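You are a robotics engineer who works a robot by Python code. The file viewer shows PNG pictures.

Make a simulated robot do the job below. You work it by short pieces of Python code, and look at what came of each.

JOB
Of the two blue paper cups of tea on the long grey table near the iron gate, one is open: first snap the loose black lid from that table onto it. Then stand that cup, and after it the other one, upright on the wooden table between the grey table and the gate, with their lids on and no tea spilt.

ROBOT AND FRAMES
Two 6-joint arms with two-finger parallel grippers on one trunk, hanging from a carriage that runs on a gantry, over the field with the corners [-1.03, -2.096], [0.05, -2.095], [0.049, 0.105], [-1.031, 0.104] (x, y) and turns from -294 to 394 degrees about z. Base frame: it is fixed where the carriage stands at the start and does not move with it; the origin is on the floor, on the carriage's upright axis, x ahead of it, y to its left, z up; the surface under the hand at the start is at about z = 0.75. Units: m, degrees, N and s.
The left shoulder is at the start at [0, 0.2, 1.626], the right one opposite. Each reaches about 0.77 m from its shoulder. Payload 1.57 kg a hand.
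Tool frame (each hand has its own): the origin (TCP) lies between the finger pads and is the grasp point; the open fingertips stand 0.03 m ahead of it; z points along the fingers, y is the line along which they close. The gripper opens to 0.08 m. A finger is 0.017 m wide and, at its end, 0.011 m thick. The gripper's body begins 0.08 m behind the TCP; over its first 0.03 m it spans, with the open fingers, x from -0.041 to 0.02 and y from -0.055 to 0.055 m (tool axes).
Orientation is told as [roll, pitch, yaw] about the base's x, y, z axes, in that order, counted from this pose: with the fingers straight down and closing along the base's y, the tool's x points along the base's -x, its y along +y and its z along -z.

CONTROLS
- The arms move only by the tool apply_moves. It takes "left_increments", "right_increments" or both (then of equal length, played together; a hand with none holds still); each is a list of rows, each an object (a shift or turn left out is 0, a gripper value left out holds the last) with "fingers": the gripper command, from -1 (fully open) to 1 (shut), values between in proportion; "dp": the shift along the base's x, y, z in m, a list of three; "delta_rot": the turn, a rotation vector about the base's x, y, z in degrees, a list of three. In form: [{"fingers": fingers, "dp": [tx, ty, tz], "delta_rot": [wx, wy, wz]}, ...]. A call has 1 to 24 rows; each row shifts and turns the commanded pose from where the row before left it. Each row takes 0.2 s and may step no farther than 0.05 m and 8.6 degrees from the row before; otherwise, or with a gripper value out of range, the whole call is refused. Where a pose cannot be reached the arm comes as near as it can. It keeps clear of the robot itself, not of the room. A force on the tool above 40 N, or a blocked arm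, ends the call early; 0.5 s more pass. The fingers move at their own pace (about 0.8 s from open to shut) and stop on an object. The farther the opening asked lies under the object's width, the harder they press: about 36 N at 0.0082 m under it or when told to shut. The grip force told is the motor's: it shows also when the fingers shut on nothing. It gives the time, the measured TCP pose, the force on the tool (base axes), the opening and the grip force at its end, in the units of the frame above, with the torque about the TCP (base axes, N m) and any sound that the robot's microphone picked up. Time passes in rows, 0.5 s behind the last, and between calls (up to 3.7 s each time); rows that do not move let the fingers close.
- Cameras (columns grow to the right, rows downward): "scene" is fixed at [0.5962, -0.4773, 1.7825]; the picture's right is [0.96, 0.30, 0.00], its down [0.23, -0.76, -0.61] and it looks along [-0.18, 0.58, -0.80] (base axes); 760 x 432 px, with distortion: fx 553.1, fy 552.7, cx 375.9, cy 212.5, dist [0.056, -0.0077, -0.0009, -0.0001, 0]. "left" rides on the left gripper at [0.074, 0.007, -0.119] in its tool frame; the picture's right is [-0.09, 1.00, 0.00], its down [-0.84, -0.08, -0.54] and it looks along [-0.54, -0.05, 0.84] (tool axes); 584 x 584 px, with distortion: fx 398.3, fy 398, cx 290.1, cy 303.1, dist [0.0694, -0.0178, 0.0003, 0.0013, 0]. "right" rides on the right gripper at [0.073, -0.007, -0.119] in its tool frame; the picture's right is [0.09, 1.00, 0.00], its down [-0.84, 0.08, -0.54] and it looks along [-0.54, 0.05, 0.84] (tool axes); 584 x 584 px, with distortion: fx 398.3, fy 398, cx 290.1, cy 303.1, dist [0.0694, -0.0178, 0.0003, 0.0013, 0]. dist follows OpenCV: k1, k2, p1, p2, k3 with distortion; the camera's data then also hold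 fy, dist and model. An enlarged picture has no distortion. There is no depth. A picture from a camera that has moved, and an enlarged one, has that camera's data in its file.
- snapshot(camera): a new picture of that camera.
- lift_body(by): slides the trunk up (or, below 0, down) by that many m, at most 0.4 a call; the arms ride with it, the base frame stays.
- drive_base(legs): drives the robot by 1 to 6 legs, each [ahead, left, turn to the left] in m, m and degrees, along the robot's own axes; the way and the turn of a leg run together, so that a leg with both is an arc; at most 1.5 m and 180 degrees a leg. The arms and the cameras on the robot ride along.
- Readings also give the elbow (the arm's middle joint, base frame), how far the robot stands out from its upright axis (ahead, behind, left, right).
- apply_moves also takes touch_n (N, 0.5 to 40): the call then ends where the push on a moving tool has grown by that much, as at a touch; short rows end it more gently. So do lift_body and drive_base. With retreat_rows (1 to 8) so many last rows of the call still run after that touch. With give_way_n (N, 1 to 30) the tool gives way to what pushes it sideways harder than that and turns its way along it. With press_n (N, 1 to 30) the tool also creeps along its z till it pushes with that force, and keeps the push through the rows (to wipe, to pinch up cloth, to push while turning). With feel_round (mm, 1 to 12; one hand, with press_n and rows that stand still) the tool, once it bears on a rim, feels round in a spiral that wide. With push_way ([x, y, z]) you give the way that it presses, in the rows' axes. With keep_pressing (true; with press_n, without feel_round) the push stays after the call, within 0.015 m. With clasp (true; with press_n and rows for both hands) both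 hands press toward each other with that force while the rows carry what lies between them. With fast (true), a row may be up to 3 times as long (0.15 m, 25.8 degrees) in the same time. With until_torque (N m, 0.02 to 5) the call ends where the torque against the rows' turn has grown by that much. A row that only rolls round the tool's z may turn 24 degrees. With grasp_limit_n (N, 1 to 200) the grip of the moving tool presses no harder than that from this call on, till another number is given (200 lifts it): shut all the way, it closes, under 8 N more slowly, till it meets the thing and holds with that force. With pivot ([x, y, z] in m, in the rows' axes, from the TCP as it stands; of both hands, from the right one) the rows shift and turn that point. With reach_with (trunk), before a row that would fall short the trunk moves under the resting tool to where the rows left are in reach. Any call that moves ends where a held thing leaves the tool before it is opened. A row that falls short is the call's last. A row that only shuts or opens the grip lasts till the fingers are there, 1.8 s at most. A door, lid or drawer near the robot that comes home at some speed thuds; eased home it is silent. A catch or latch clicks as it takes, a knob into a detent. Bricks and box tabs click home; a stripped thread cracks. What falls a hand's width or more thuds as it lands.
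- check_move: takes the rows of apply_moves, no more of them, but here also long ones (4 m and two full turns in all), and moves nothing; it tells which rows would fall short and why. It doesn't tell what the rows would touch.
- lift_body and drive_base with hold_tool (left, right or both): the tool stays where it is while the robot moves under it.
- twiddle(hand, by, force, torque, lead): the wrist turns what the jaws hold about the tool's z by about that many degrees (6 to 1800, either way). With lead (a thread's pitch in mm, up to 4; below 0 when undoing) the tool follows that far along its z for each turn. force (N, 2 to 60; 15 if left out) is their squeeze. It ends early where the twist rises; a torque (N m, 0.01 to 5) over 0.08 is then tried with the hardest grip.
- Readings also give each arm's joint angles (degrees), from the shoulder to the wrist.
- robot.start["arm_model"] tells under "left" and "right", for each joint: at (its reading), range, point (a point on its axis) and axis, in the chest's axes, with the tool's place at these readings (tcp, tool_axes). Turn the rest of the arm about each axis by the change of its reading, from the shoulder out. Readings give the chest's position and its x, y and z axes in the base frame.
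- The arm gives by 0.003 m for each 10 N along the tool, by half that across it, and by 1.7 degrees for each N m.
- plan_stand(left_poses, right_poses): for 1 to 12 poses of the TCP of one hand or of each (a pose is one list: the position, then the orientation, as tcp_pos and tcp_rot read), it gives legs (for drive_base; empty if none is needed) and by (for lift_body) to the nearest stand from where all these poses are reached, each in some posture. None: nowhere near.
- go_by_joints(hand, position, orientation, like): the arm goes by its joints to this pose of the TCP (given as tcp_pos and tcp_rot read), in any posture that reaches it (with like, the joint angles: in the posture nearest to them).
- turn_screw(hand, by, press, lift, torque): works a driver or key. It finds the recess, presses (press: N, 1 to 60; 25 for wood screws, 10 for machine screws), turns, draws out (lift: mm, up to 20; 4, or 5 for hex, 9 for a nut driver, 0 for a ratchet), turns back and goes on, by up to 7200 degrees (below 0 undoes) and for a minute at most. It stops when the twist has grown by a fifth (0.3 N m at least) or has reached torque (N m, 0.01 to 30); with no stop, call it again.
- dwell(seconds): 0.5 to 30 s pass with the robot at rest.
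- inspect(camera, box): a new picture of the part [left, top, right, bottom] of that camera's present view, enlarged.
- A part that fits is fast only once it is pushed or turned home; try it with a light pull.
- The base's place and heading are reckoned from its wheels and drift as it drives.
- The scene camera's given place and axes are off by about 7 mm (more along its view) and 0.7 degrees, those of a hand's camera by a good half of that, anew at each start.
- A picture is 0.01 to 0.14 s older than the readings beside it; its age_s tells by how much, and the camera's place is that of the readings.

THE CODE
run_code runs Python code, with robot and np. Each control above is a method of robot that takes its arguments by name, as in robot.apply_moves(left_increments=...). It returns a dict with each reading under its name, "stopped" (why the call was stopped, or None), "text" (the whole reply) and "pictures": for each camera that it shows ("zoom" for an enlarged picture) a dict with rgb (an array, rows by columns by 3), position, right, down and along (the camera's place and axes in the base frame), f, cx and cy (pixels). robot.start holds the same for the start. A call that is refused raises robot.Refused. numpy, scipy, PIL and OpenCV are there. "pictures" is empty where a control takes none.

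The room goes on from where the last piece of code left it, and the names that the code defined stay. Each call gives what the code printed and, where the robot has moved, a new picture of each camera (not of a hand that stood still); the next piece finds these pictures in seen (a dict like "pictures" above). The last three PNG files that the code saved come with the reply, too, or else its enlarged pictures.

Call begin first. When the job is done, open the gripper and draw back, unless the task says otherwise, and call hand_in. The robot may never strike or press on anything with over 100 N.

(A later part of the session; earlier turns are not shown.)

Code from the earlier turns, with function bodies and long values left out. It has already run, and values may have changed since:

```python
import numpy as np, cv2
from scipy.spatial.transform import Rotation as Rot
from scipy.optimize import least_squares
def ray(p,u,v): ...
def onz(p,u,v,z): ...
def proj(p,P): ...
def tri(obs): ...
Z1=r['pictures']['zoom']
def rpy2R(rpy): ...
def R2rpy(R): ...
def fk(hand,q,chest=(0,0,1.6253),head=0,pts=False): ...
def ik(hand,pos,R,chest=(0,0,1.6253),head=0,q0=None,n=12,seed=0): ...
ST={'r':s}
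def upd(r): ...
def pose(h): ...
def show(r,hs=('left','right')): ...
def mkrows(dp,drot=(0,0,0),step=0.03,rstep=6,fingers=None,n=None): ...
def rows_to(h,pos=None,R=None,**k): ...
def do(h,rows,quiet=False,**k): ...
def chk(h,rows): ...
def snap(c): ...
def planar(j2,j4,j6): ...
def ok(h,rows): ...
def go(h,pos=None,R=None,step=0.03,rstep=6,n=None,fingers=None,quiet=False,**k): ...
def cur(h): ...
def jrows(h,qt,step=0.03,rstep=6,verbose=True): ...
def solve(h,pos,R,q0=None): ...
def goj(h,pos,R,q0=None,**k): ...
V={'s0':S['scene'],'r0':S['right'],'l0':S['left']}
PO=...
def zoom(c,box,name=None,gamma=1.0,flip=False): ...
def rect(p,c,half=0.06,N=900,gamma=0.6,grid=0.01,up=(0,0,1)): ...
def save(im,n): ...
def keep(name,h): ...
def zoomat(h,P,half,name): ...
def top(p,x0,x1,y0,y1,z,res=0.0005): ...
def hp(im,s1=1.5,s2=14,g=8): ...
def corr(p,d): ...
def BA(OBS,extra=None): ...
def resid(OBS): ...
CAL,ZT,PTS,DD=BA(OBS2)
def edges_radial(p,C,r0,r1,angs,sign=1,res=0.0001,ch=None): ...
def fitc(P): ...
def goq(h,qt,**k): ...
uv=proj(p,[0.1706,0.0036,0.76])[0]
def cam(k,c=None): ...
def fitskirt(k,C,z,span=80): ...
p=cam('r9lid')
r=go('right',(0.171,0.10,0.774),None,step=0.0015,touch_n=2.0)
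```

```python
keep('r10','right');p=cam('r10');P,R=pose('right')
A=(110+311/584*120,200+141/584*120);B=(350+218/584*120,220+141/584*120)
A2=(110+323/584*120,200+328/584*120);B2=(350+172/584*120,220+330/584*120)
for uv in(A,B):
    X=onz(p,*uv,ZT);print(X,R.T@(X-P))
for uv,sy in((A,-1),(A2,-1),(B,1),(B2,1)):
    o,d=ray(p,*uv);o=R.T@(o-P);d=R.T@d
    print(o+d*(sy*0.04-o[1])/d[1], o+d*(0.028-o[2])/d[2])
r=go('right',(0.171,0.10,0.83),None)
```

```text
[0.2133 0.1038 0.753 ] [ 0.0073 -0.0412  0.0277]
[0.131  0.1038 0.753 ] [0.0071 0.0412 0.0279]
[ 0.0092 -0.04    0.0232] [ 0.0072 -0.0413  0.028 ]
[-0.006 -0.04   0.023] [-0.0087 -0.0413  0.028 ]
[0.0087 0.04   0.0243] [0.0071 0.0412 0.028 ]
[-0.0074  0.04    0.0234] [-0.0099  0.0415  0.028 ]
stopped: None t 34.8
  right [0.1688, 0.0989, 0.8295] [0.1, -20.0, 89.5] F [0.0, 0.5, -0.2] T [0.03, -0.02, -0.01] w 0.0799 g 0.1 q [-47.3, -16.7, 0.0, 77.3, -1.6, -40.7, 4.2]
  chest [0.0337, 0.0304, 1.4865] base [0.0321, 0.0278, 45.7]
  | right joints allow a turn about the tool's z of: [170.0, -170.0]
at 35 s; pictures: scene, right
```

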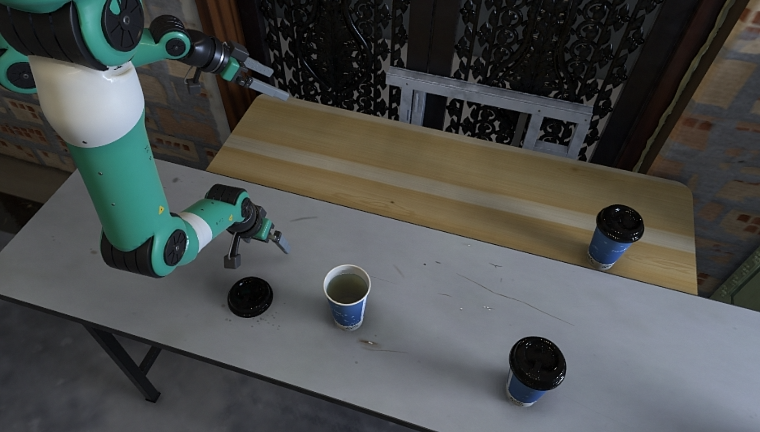

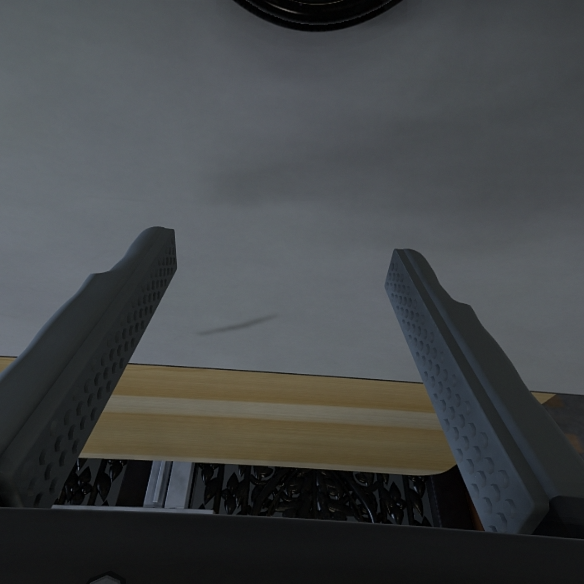

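```python
def servo(h,pos,R=None,tol=0.0006,rtol=0.35,it=4,**k):
    for i in range(it):
        p,Rc=pose(h)
        dr=0 if R is None else np.linalg.norm(Rot.from_matrix(R@Rc.T).as_rotvec(degrees=True))
        if np.linalg.norm(p-pos)<tol and dr<rtol: break
        rows=rows_to(h,pos,R,step=0.01,rstep=3)
        if i>0 or np.linalg.norm(p-pos)<0.004:
            for x in rows: x['dp']=[0.7*v for v in x['dp']];x['delta_rot']=[0.7*v for v in x['delta_rot']]
        r=do(h,rows+[{}],quiet=True,**k)
        if r['stopped']: print(r['stopped']);break
    show(ST['r'],(h,));return ST['r']
RG=rpy2R((0,-20,90));CORN=np.array([0.0072,0,0.028])
LID=np.array([0.171,0.0038,ZT])
tg=LID+[0,0.016,0.028]-RG@CORN
r=go('right',tg+[0,0,0.015],RG)
r=servo('right',tg,RG)
keep('r11','right');print(tg,fitskirt('r11',LID,ZT+0.0005))
p=cam('r11');uv=proj(p,LID+[0,0,0.01])[0]
zoom('right',[140,40,440,340],'r11lid',0.45)
```

```text
stopped: None t 35.9
  right [0.1719, 0.0228, 0.8256] [0.2, -20.2, 90.1] F [0.1, 0.1, 0.6] T [-0.01, 0.0, -0.02] w 0.0799 g 0.0 q [-48.1, -28.5, 0.0, 82.0, -2.0, -33.4, 5.0]
  chest [0.0337, 0.0304, 1.4865] base [0.0321, 0.0279, 45.7]
  | right joints allow a turn about the tool's z of: [160.0, -180.0]
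stopped: None t 38.2
  right [0.1705, 0.0169, 0.8086] [0.1, -20.0, 90.1] F [0.2, 0.6, -0.2] T [0.02, -0.02, 0.02] w 0.0799 g 0.1 q [-50.4, -26.8, 0.0, 75.9, -3.9, -29.3, 8.9]
  chest [0.0337, 0.0303, 1.4865] base [0.0321, 0.0278, 45.7]
  | right joints allow a turn about the tool's z of: [160.0, -180.0]
[0.171  0.017  0.8098] (array([0.1717, 0.0032, 0.0472]), np.float64(0.08449944928338657))
at 38 s; pictures: scene, right, r11lid.png
```

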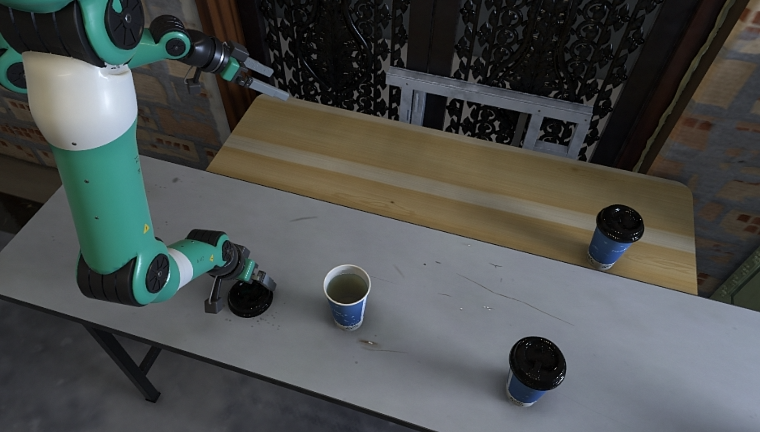

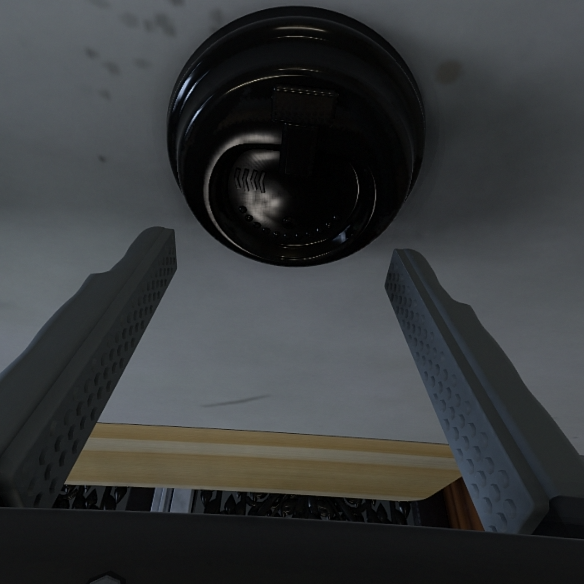

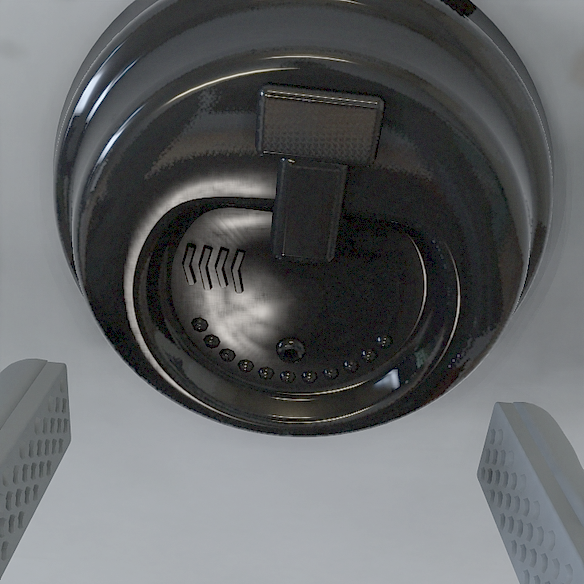

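```python
r=go('right',(0.1715,0.0165,0.787),None,step=0.001,touch_n=2.0)
keep('r12','right');print(fitskirt('r12',LID,ZT+0.0005))
zoom('right',[130,40,450,360],'r12lid',0.45)
```

```text
stopped: stopped in row 20 (right hand): the force on the tool changed by as much as was asked; the commanded pose now lies on the row's line, as far along as the tool got t 42.8
  right [0.171, 0.0165, 0.7903] [0.1, -20.0, 90.1] F [0.3, -1.1, 0.5] T [0.04, 0.03, -0.04] w 0.0799 g 0.0 q [-49.3, -23.3, 0.0, 67.1, -3.9, -24.0, 8.0]
  chest [0.0337, 0.0303, 1.4865] base [0.0321, 0.0278, 45.7]
  | right joints allow a turn about the tool's z of: [160.0, -180.0]
  | stopped in row 20 (right hand): the force on the tool changed by as much as was asked; the commanded pose now lies on the row's line, as far along as the tool got
(array([0.1725, 0.0019, 0.0469]), np.float64(0.09842910470555383))
at 43 s; pictures: scene, right, r12lid.png
```

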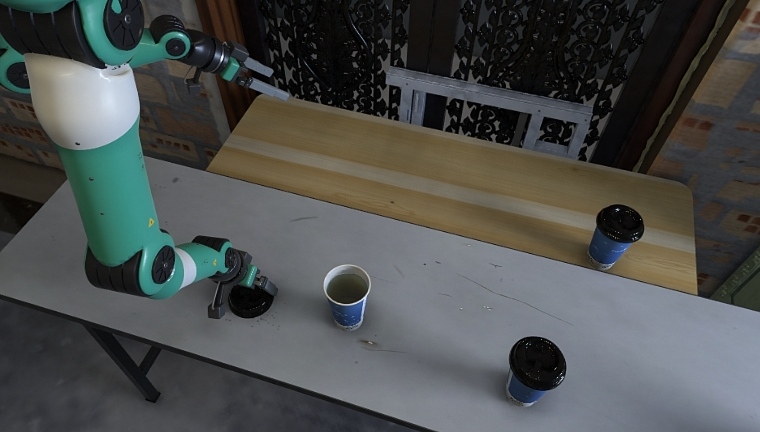

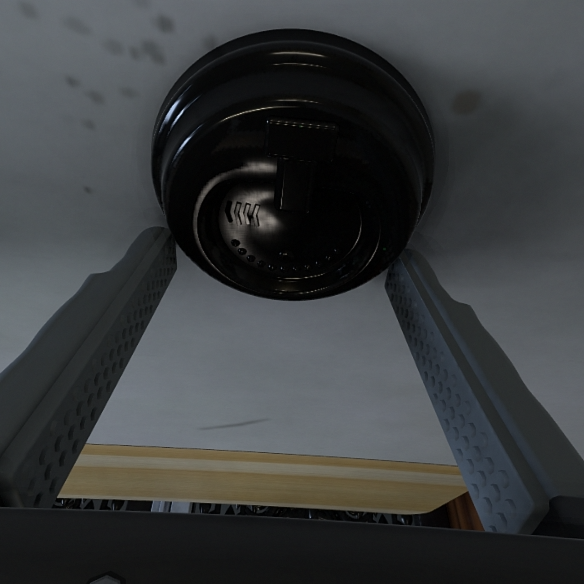

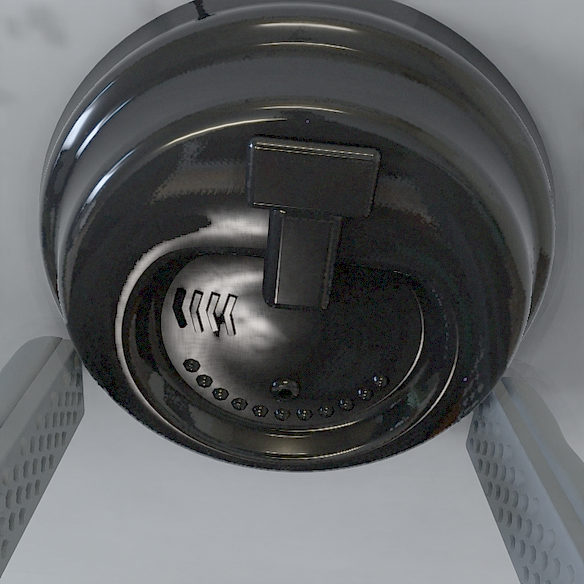

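```python
def fcmd(w): return float(np.clip(1-2*w/0.08,-1,1))
r=do('right',[{'dp':[0,0,0.0013]},{'dp':[0.0005,-0.001,0]},{'dp':[0.0,-0.001,0]},{'dp':[0.0,-0.001,0]},{},{}])
keep('r13','right');print(fitskirt('r13',LID,ZT+0.0005))
r=do('right',[{'fingers':fcmd(0.070)},{},{},{},{},{}],grasp_limit_n=6)
keep('r14','right');print(fitskirt('r14',LID,ZT+0.0005))
r=upd(robot.dwell(seconds=2));show(r,('right',))
keep('r15','right');print(fitskirt('r15',LID,ZT+0.0005))
zoom('right',[130,20,450,340],'r15lid',0.45)
```

```text
stopped: None t 44.1
  right [0.1719, 0.0116, 0.7911] [0.1, -20.0, 90.1] F [0.3, 0.7, 0.9] T [0.0, 0.0, -0.01] w 0.0799 g 0.1 q [-49.4, -24.1, 0.0, 67.9, -3.8, -23.9, 8.1]
  chest [0.0337, 0.0304, 1.4865] base [0.0321, 0.0278, 45.7]
  | right joints allow a turn about the tool's z of: [160.0, -180.0]
(array([0.1733, 0.0015, 0.0475]), np.float64(0.057832148352719714))
stopped: None t 45.9
  right [0.172, 0.0116, 0.7911] [0.1, -20.0, 90.1] F [-0.7, 0.5, 0.5] T [-0.02, 0.0, 0.01] w 0.0779 g 7.4 q [-49.4, -24.1, 0.0, 67.9, -3.9, -23.9, 8.1]
  chest [0.0337, 0.0303, 1.4865] base [0.0321, 0.0278, 45.7]
  | right joints allow a turn about the tool's z of: [160.0, -180.0]
(array([0.1733, 0.0002, 0.0473]), np.float64(0.10460793828918902))
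stopped: None t 47.9
  right [0.172, 0.0116, 0.7911] [0.1, -20.0, 90.1] F [0.4, 0.4, 0.2] T [-0.03, -0.02, -0.02] w 0.0779 g 7.7 q [-49.4, -24.1, 0.0, 67.9, -3.9, -23.9, 8.1]
  chest [0.0337, 0.0303, 1.4865] base [0.0321, 0.0278, 45.7]
(array([0.1733, 0.0002, 0.0473]), np.float64(0.09976974464866173))
at 48 s; pictures: scene, right, r15lid.png
```

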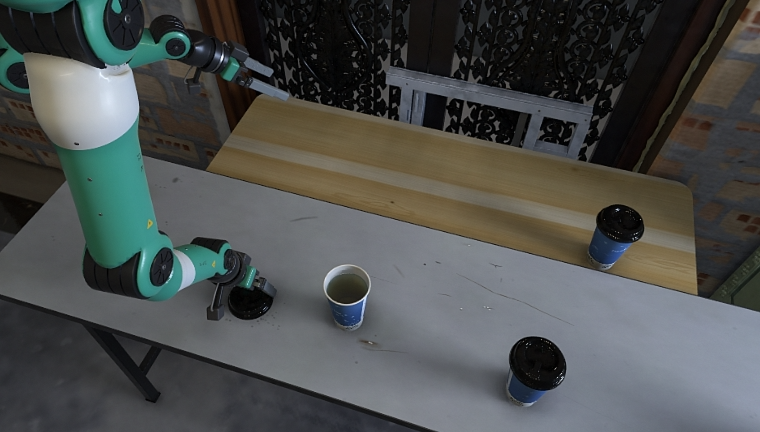

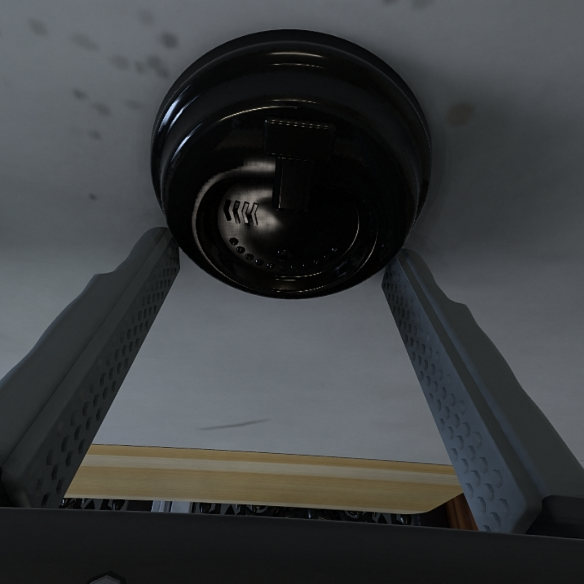

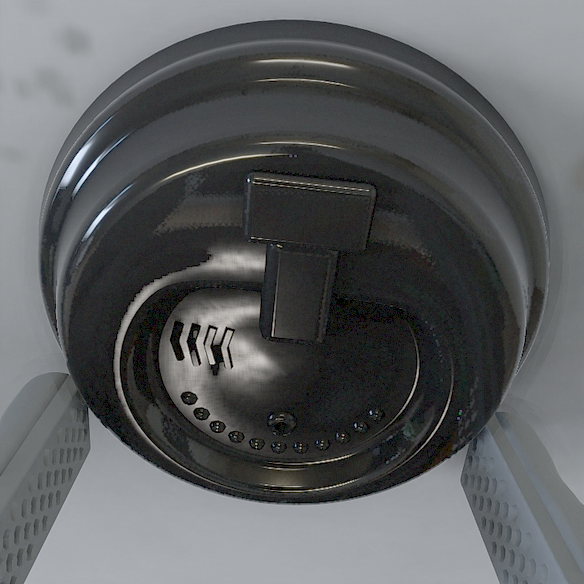

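```python
r=do('right',mkrows((0,0,0.010),step=0.002)+[{},{}])
keep('r16','right')
r=upd(robot.dwell(seconds=5));show(r,('right',))
keep('r17','right')
def lidpix(k):
    g=cv2.cvtColor(V[k]['rgb'],cv2.COLOR_RGB2GRAY).astype(np.float32)
    from scipy.ndimage import gaussian_filter1d
    col=g[:,290:300].mean(1);d=gaussian_filter1d(col,1,order=1)
    a=np.argmin(d[:120]);b=200+np.argmax(d[200:350])
    f=lambda i:i+0.5*(d[i-1]-d[i+1])/(d[i-1]-2*d[i]+d[i+1])
    return round(f(a),2),round(f(b),2)
for k in('r15','r16','r17'):print(k,lidpix(k))
zoom('scene',[190,245,310,335],'s17lid',0.5)
```

```text
stopped: None t 49.4
  right [0.171, 0.013, 0.8029] [0.1, -20.0, 90.1] F [0.2, 0.3, -0.5] T [0.01, 0.02, 0.05] w 0.0779 g 7.9 q [-49.5, -26.1, 0.0, 73.0, -3.5, -27.0, 7.7]
  chest [0.0337, 0.0304, 1.4865] base [0.0321, 0.0278, 45.7]
  | right joints allow a turn about the tool's z of: [160.0, -180.0]
stopped: None t 54.4
  right [0.171, 0.0131, 0.8029] [0.1, -20.0, 90.1] F [-0.2, 0.0, 0.2] T [0.03, -0.02, 0.0] w 0.0778 g 7.5 q [-49.5, -26.0, 0.0, 73.0, -3.5, -27.0, 7.7]
  chest [0.0337, 0.0303, 1.4865] base [0.0321, 0.0278, 45.7]
r15 (np.float64(28.86), np.float64(298.68))
r16 (np.float64(54.17), np.float64(298.67))
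r17 (np.float64(54.13), np.float64(298.6))
at 54 s; pictures: scene, right, s17lid.png
```

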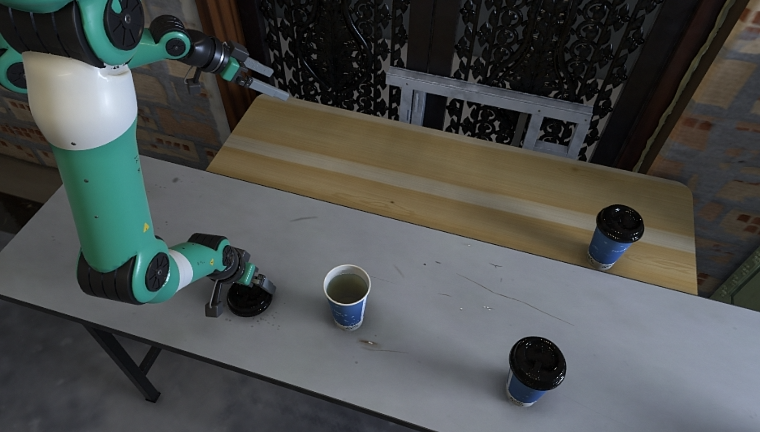

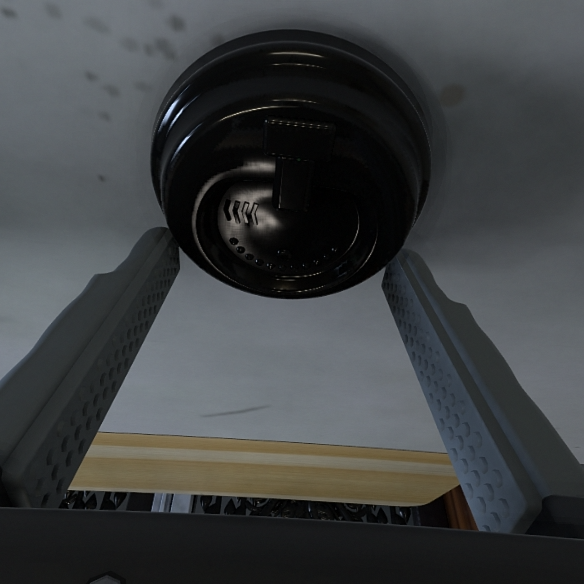

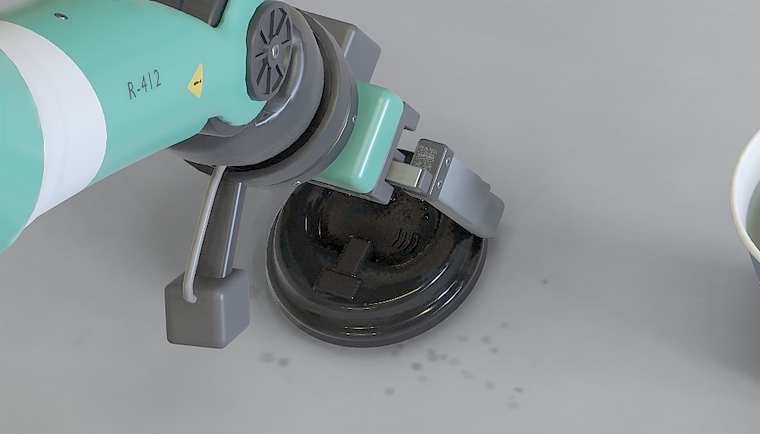

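```python
P15,R15=PO['r15']
LID_T=R15.T@(np.array([0.1733,0.0002,ZT])-P15);LID_N=R15.T@np.array([0,0,1.])
print(LID_T,LID_N)
r=do('right',mkrows((0,0.0,0.03),step=0.006))
r=upd(robot.lift_body(by=0.135));show(r,('right',))
RP=rpy2R((0,-20,32))
u=np.array([np.cos(np.radians(32)),np.sin(np.radians(32)),0])
CUP=np.array([0.384,0.021,0.887])
r=goj('right',CUP-0.10*u+[0,0,0.085],RP,step=0.012,rstep=4)
keep('r18','right')
```

```text
[ 0.0237 -0.0013  0.0319] [-0.342   0.0016 -0.9397]
stopped: None t 55.9
  right [0.1705, 0.0127, 0.833] [0.1, -20.0, 90.1] F [0.4, 0.5, 0.4] T [0.05, 0.0, 0.04] w 0.0778 g 7.4 q [-50.7, -30.7, 0.0, 85.1, -3.5, -34.6, 8.6]
  chest [0.0337, 0.0303, 1.4865] base [0.0321, 0.0278, 45.7]
  | right joints allow a turn about the tool's z of: [160.0, -180.0]
stopped: None t 58.2
  right [0.1707, 0.0125, 0.9679] [0.1, -20.0, 90.1] F [0.0, -0.3, 0.2] T [0.01, 0.0, -0.01] w 0.0778 g 7.2 q [-51.0, -30.8, 0.0, 85.3, -3.7, -34.7, 9.1]
  chest [0.0332, 0.0305, 1.6208] base [0.0321, 0.0278, 45.7]
q [ 13.4 -27.8   0.   85.5  -0.  -37.7   0.1] err 0.0
path [[0.17, 0.013, 0.968], [0.196, 0.016, 0.969], [0.224, 0.013, 0.97], [0.251, 0.004, 0.97], [0.277, -0.011, 0.971], [0.299, -0.032, 0.972]] n 15
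stopped: None t 61.6
  right [0.299, -0.0326, 0.9736] [0.2, -20.1, 31.8] F [0.0, 0.3, 0.4] T [0.02, 0.02, -0.01] w 0.0778 g 7.4 q [13.5, -28.0, 0.0, 86.1, 0.0, -38.0, 0.3]
  chest [0.0332, 0.0306, 1.6209] base [0.0321, 0.0278, 45.7]
  | right joints allow a turn about the tool's z of: [170.0, -170.0]
at 62 s; pictures: scene, right, left
```

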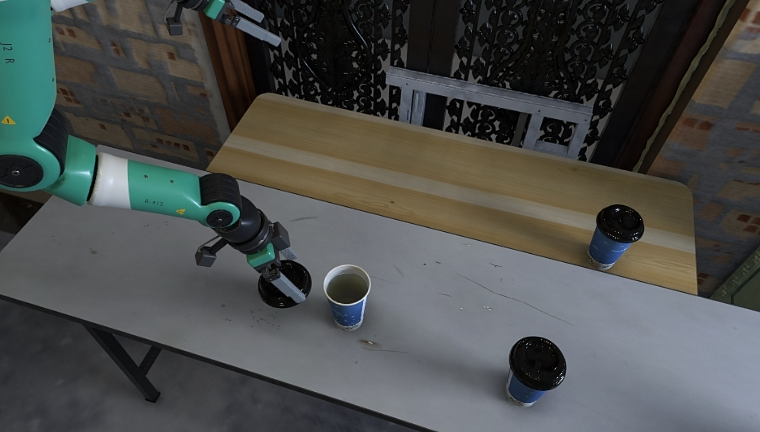

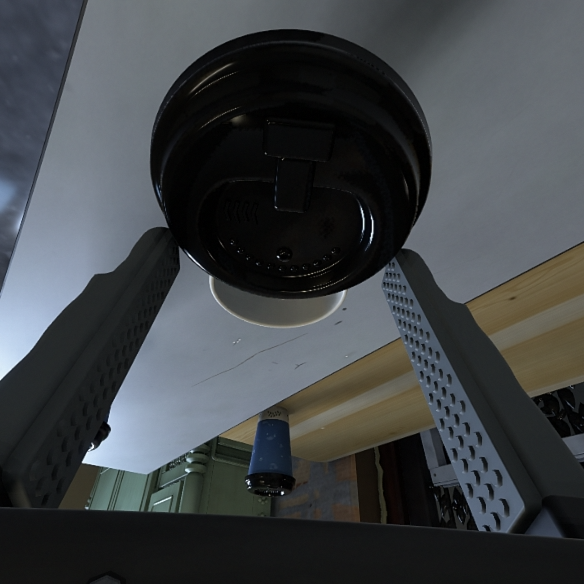

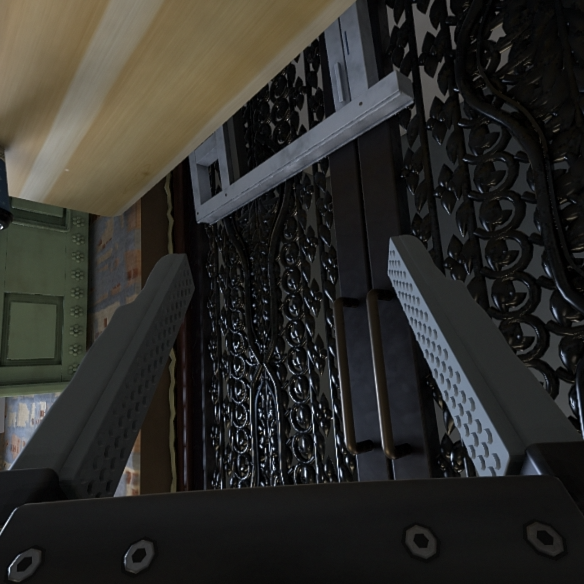

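```python
from scipy.ndimage import gaussian_filter1d
TH=np.linspace(0,2*np.pi,720,endpoint=False)
def ring(c,Rr): return np.array(c)+np.c_[Rr*np.cos(TH),Rr*np.sin(TH),0*TH]
def ridge(p,c,Rr,angs,w=0.005):
    # brightest line across the rim, in the image normal direction
    im=p['rgb'].astype(np.float32);g=im[...,0]+im[...,1]
    out=[]
    for a in angs:
        Pt=np.array(c)+Rr*np.array([np.cos(a),np.sin(a),0]);t=np.array([-np.sin(a),np.cos(a),0])
        v=Pt-p['position'];n=np.cross(t,v);n/=np.linalg.norm(n)
        if n@(Pt-c)<0:n=-n
        ss=np.arange(-w,w,0.00005);uv=proj(p,Pt+ss[:,None]*n).astype(np.float32)
        if uv.min()<2 or uv[:,0].max()>g.shape[1]-3 or uv[:,1].max()>g.shape[0]-3: continue
        val=cv2.remap(g,uv[None,:,0],uv[None,:,1],cv2.INTER_LINEAR)[0]
        d=gaussian_filter1d(val,5,order=1)
        m=(ss>-0.001);i=np.argmin(np.where(m,d,1e9))
        out.append((uv[i],-d[i]))
    return out
def raydist(p,uvs,c,Rr):
    Pn=ring(c,Rr);out=[]
    for uv in uvs:
        o,d=ray(p,*uv);D=Pn-o;out.append(np.linalg.norm(D-np.outer(D@d,d),axis=1).min())
    return np.array(out)
data=[]
for k in('r1','r2','r3','r4','r1cup','r0'):
    p=cam(k);a0=np.arctan2(*(p['position']-CUP)[[1,0]])
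    E=ridge(p,CUP,0.0435,a0+np.radians(np.arange(-180,180,8)),0.004)
    th=np.percentile([e[1] for e in E],35);data.append((p,[e[0] for e in E if e[1]>th]))
f=lambda x:np.concatenate([raydist(p,u_,x[:3],x[3])-0.0015 for p,u_ in data])*1000
o=least_squares(f,np.r_[CUP,0.043],loss='cauchy',f_scale=.3,diff_step=1e-4);print(o.x,np.median(np.abs(o.fun)))
RIM=o.x
pz=zoom('right',[190,230,370,410],'r18rim',0.6)
p=cam('r18rim');a0=np.arctan2(*(p['position']-CUP)[[1,0]])
E=ridge(p,RIM[:3],RIM[3],a0+np.radians(np.arange(110,251,5)),0.005)
f=lambda x:(raydist(p,[e[0] for e in E],np.r_[x,RIM[2]],RIM[3])-0.0015)*1000
o=least_squares(f,RIM[:2],loss='cauchy',f_scale=.3,diff_step=1e-4);print(o.x,np.median(np.abs(o.fun)))
im=pz['rgb'].copy()
for q in proj(p,ring(RIM[:3],RIM[3]))[::6]: cv2.circle(im,tuple(int(round(v)) for v in q),1,(255,0,0),-1)
for e in E: cv2.circle(im,tuple(int(round(v)) for v in e[0]),1,(0,255,0),-1)
save(im,'a.png')
print(lidpix('r18'))
```

```text
[0.385  0.0204 0.8882 0.0427] 0.3548130785950585
[0.3913 0.0234] 0.2501302371914901
(np.float64(28.8), np.float64(298.35))
at 62 s; pictures: r18rim.png, a.png
```

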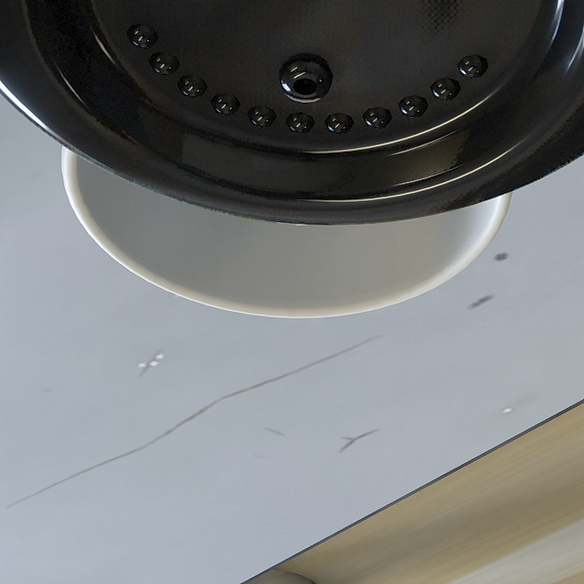

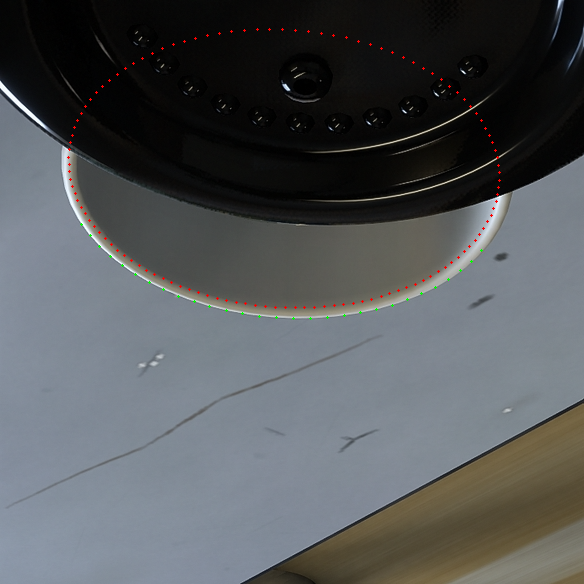

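```python
r=goj('left',(0.07,0.22,0.91),rpy2R((0,-30,-30)))
keep('l3','left')
p=cam('l3');uv=proj(p,CUP)[0];print(uv)
zoom('left',[int(uv[0]-60),int(uv[1]-80),int(uv[0]+60),int(uv[1]+40)],'l3rim',0.7)
```

```text
q [   6.9   -1.     0.    35.5   48.7  -41.3 -121.7] err 0.0
path [[0.087, 0.37, 1.164], [0.093, 0.35, 1.09], [0.093, 0.326, 1.028], [0.089, 0.298, 0.979], [0.083, 0.268, 0.943], [0.076, 0.239, 0.919]] n 17
stopped: None t 65.6
  left [0.0717, 0.2188, 0.9095] [0.2, -29.9, -29.8] F [0.3, 0.9, 0.1] T [0.01, -0.02, 0.05] w 0.0801 g 0.1 q [5.9, -1.9, 0.0, 37.5, 48.1, -41.4, -119.9]
  chest [0.0332, 0.0305, 1.6209] base [0.0321, 0.0278, 45.7]
  | left joints allow a turn about the tool's z of: [50.0, -290.0]
[297.7873 424.4081]
at 66 s; pictures: scene, left, l3rim.png
```

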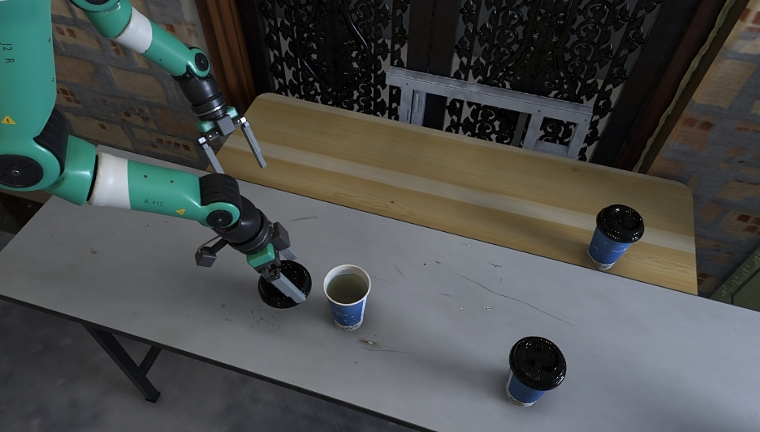

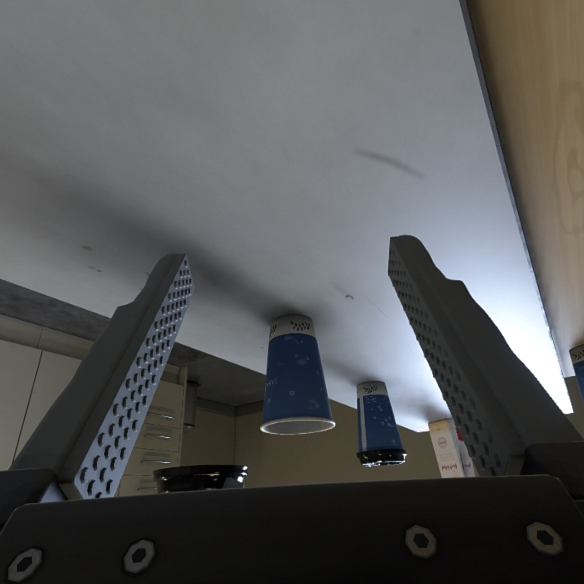

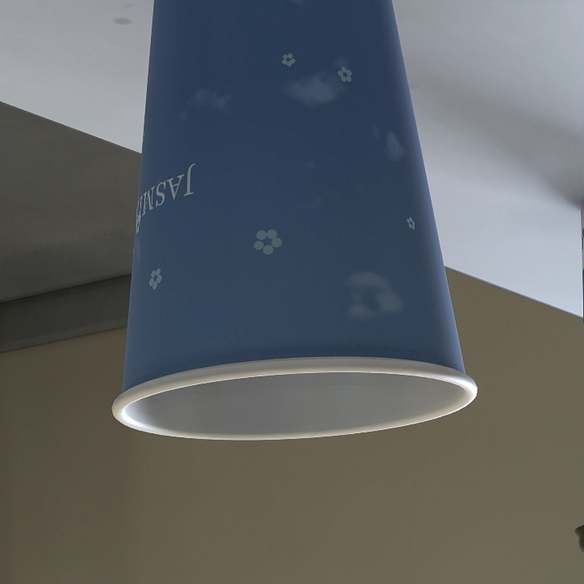

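```python
CUP=np.array([0.385,0.021,0.888])
def tcp_for_lid(c,R): return np.array(c)-R@LID_T
t1=tcp_for_lid([CUP[0],CUP[1],0.93],RP)
r=go('right',t1,RP,step=0.012)
r=go('right',tcp_for_lid([CUP[0],CUP[1],0.903],RP),RP,step=0.005)
r=servo('right',tcp_for_lid([CUP[0],CUP[1],0.902],RP),RP)
def views(tag,c=None,half=0.065):
    c=CUP if c is None else c
    ims=[]
    for cn,w in(('left',52),('scene',64)):
        p0=snap(cn);uv=proj(corr(p0,CAL[cn[0]]),c)[0]
        if cn=='left': box=[int(uv[0]-w),int(uv[1]-w),int(uv[0]+w),int(uv[1]+w)]
        else: box=[int(uv[0]-w),int(uv[1]-36),int(uv[0]+w),int(uv[1]+37)]
        k=cn[0]+'_'+tag;V[k]=robot.inspect(camera=cn,box=box)['pictures']['zoom']
        ims.append(rect(cam(k),c,half,800,0.6))
    save(np.hstack(ims),'views.png')
views('a');keep('r19','right')
```

```text
stopped: None t 68.1
  right [0.3959, 0.0284, 0.9652] [0.1, -20.1, 31.8] F [0.3, 0.4, -0.5] T [0.01, 0.03, -0.02] w 0.0778 g 7.1 q [13.0, -8.2, 0.0, 70.6, -0.3, -42.3, 0.9]
  chest [0.0332, 0.0305, 1.6209] base [0.0321, 0.0278, 45.7]
  | right joints allow a turn about the tool's z of: [170.0, -170.0]
stopped: None t 69.4
  right [0.3911, 0.0281, 0.942] [-0.5, -20.0, 32.4] F [-0.2, -0.4, 0.7] T [0.02, -0.04, -0.01] w 0.0778 g 7.6 q [12.3, -5.1, 0.0, 60.0, -1.2, -35.0, 1.6]
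  chest [0.0332, 0.0305, 1.6209] base [0.0321, 0.0278, 45.7]
  | right joints allow a turn about the tool's z of: [170.0, -170.0]
stopped: None t 71.7
  right [0.3951, 0.0289, 0.9401] [0.2, -19.7, 31.8] F [0.7, 0.6, 0.8] T [-0.02, 0.02, 0.01] w 0.0778 g 7.4 q [13.2, -4.2, 0.0, 59.0, 0.0, -35.1, 0.5]
  chest [0.0332, 0.0305, 1.6209] base [0.0321, 0.0278, 45.7]
  | right joints allow a turn about the tool's z of: [170.0, -170.0]
at 72 s; pictures: scene, right, views.png
```

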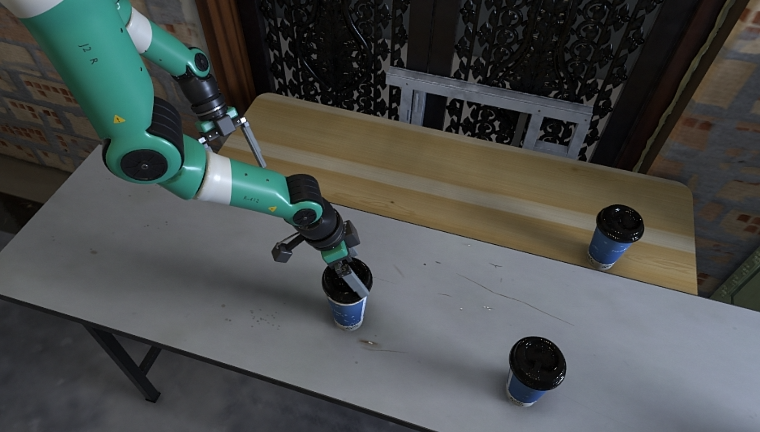

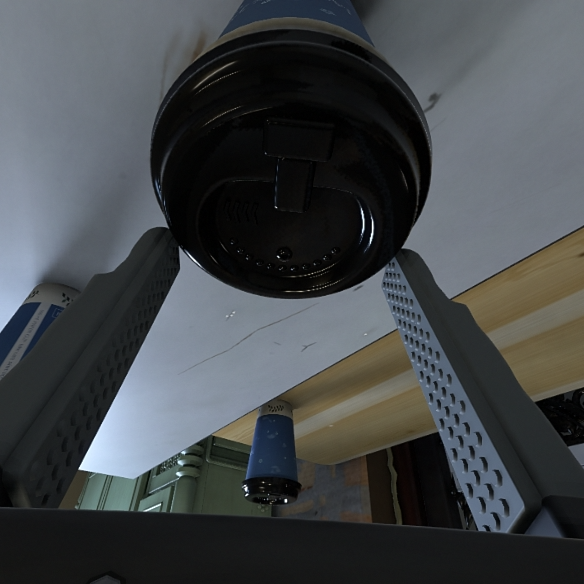

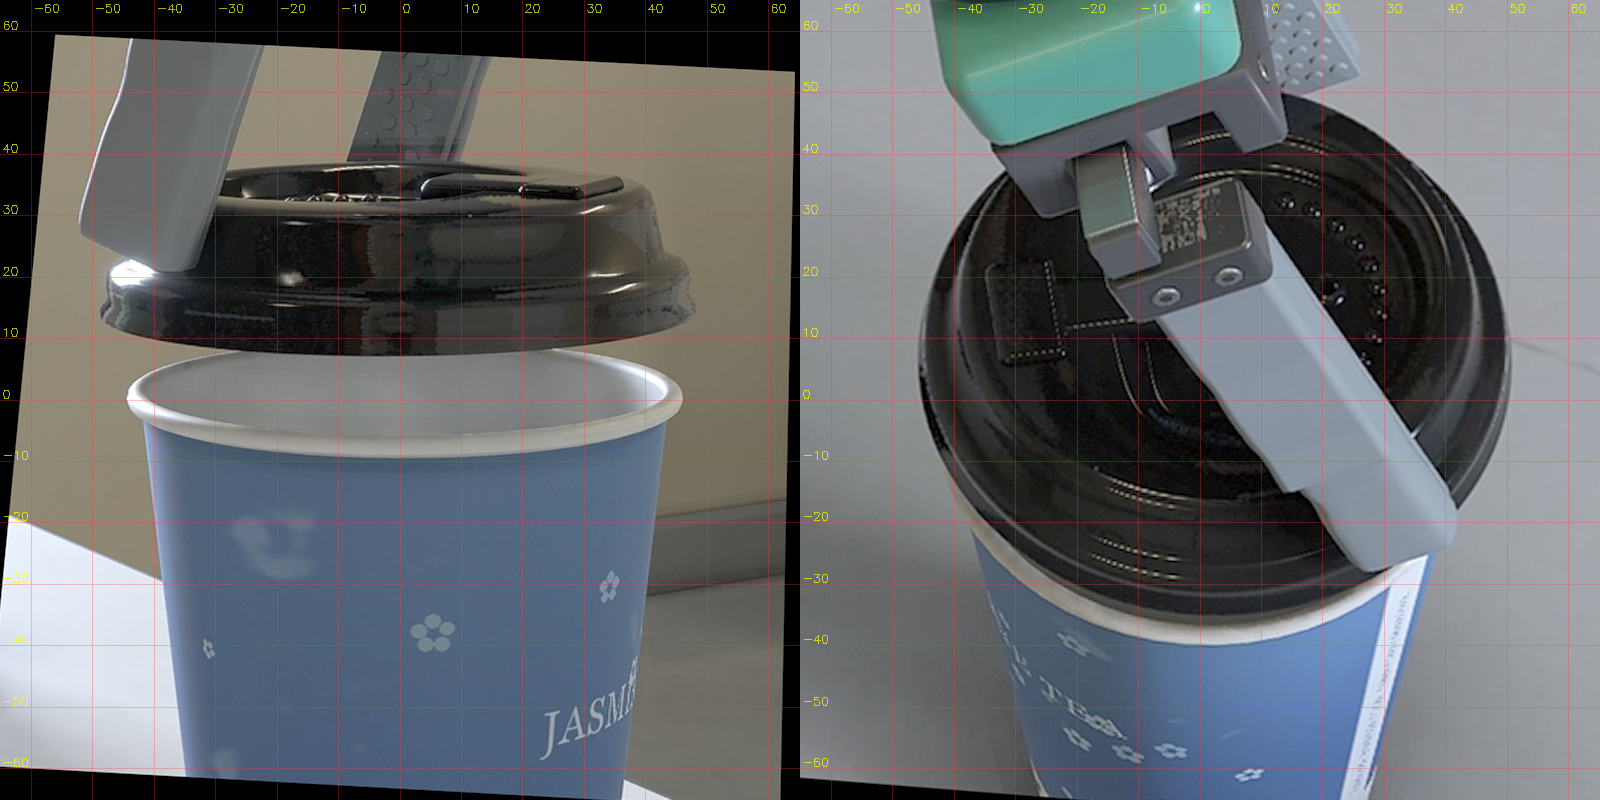

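```python
V['s_z1']=Z1
zoom('right',[170,0,420,250],'r19z',0.5)
a=rect(cam('s_z1'),CUP,0.065,800,0.6)
b=top(cam('r19'),CUP[0]-.065,CUP[0]+.065,CUP[1]-.065,CUP[1]+.065,0.888,0.13/800)
b=(255*(b/255.)**.5).astype(np.uint8)[:800,:800]
for rr in(0.045,): cv2.circle(b,(400,400),int(rr/0.13*800),(255,0,0),1)
save(np.hstack([a,b]),'a.png')
```

```text
at 72 s; pictures: r19z.png, a.png
```

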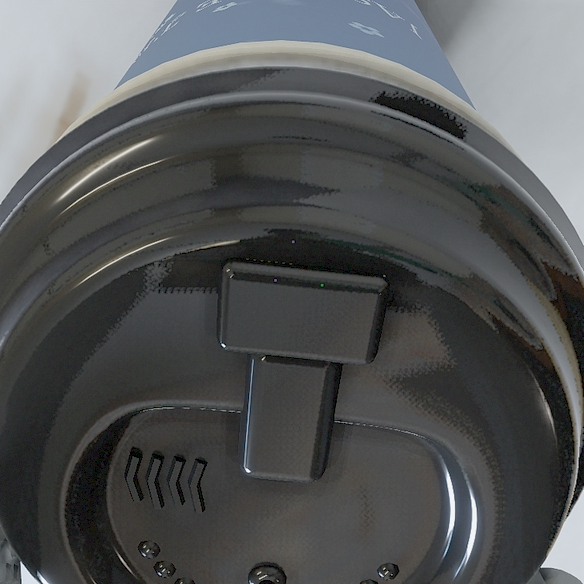

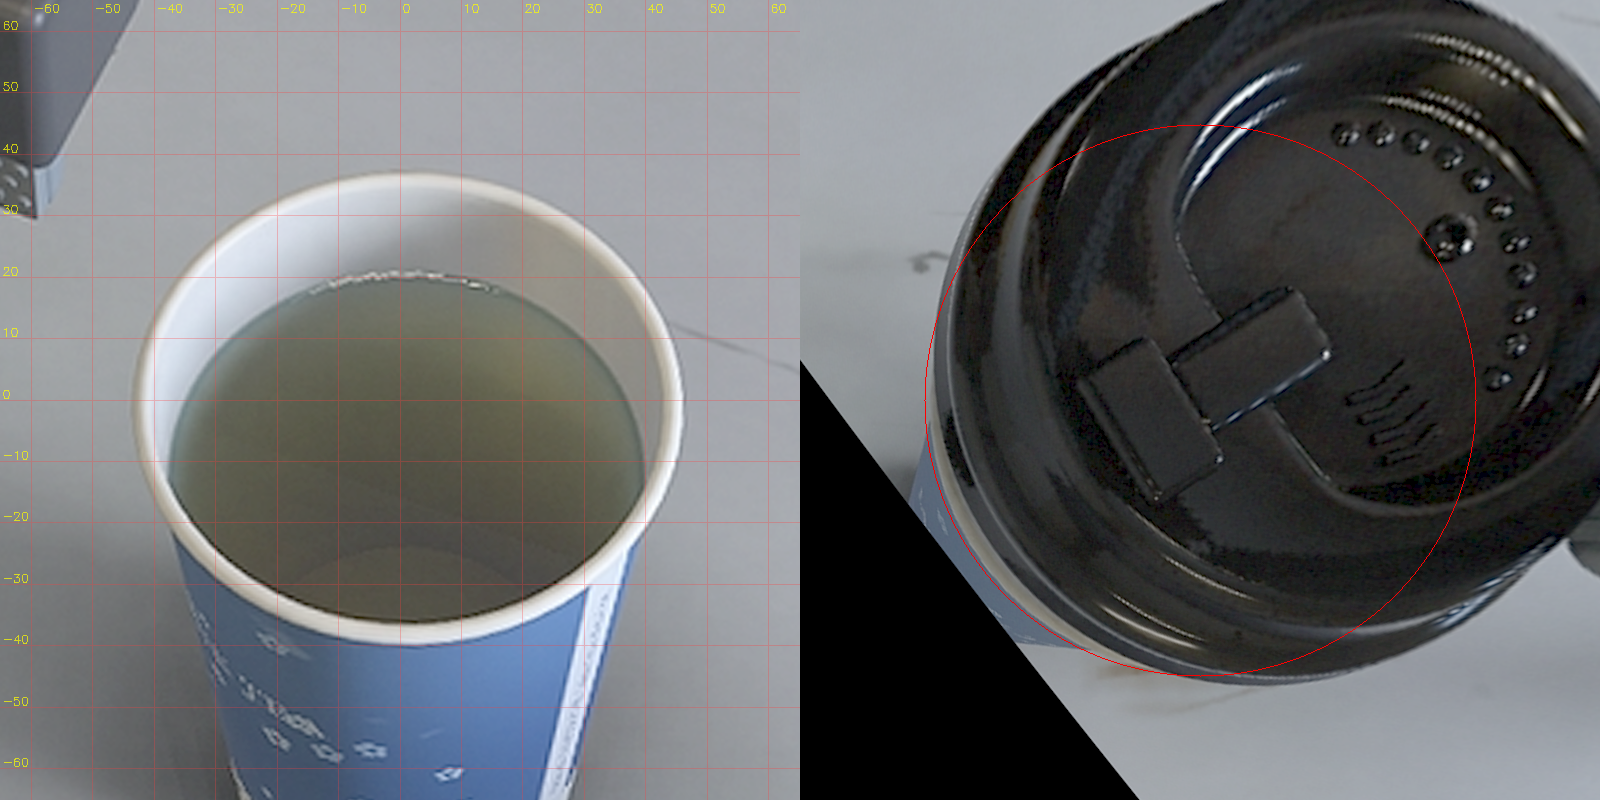

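```python
r=do('right',[{'dp':[-0.00045,-0.0004,0]},{'dp':[-0.00045,-0.0004,0]},{},{}])
r=upd(robot.lift_body(by=-0.009,touch_n=2));show(r)
views('b')
```

```text
stopped: None t 72.5
  right [0.3938, 0.0286, 0.9404] [0.2, -19.7, 31.8] F [-0.3, 0.1, 0.5] T [0.01, -0.01, -0.02] w 0.0778 g 7.0 q [13.1, -4.4, 0.0, 59.2, -0.1, -35.1, 0.6]
  chest [0.0332, 0.0305, 1.6209] base [0.0321, 0.0278, 45.7]
  | right joints allow a turn about the tool's z of: [170.0, -170.0]
stopped: None t 73.8
  left [0.0709, 0.2181, 0.902] [0.1, -29.9, -29.7] F [0.0, -0.8, 0.5] T [0.0, 0.04, -0.02] w 0.0801 g 0.1 q [6.1, -0.7, 0.0, 34.7, 49.4, -40.4, -121.7]
  right [0.3951, 0.0281, 0.9318] [0.1, -19.7, 31.8] F [0.2, 0.1, 0.2] T [0.0, 0.01, 0.01] w 0.0778 g 6.8 q [13.1, -4.1, 0.0, 58.3, -0.1, -34.5, 0.6]
  chest [0.0341, 0.0299, 1.6138] base [0.0321, 0.0278, 45.7]
at 74 s; pictures: scene, right, left, views.png
```

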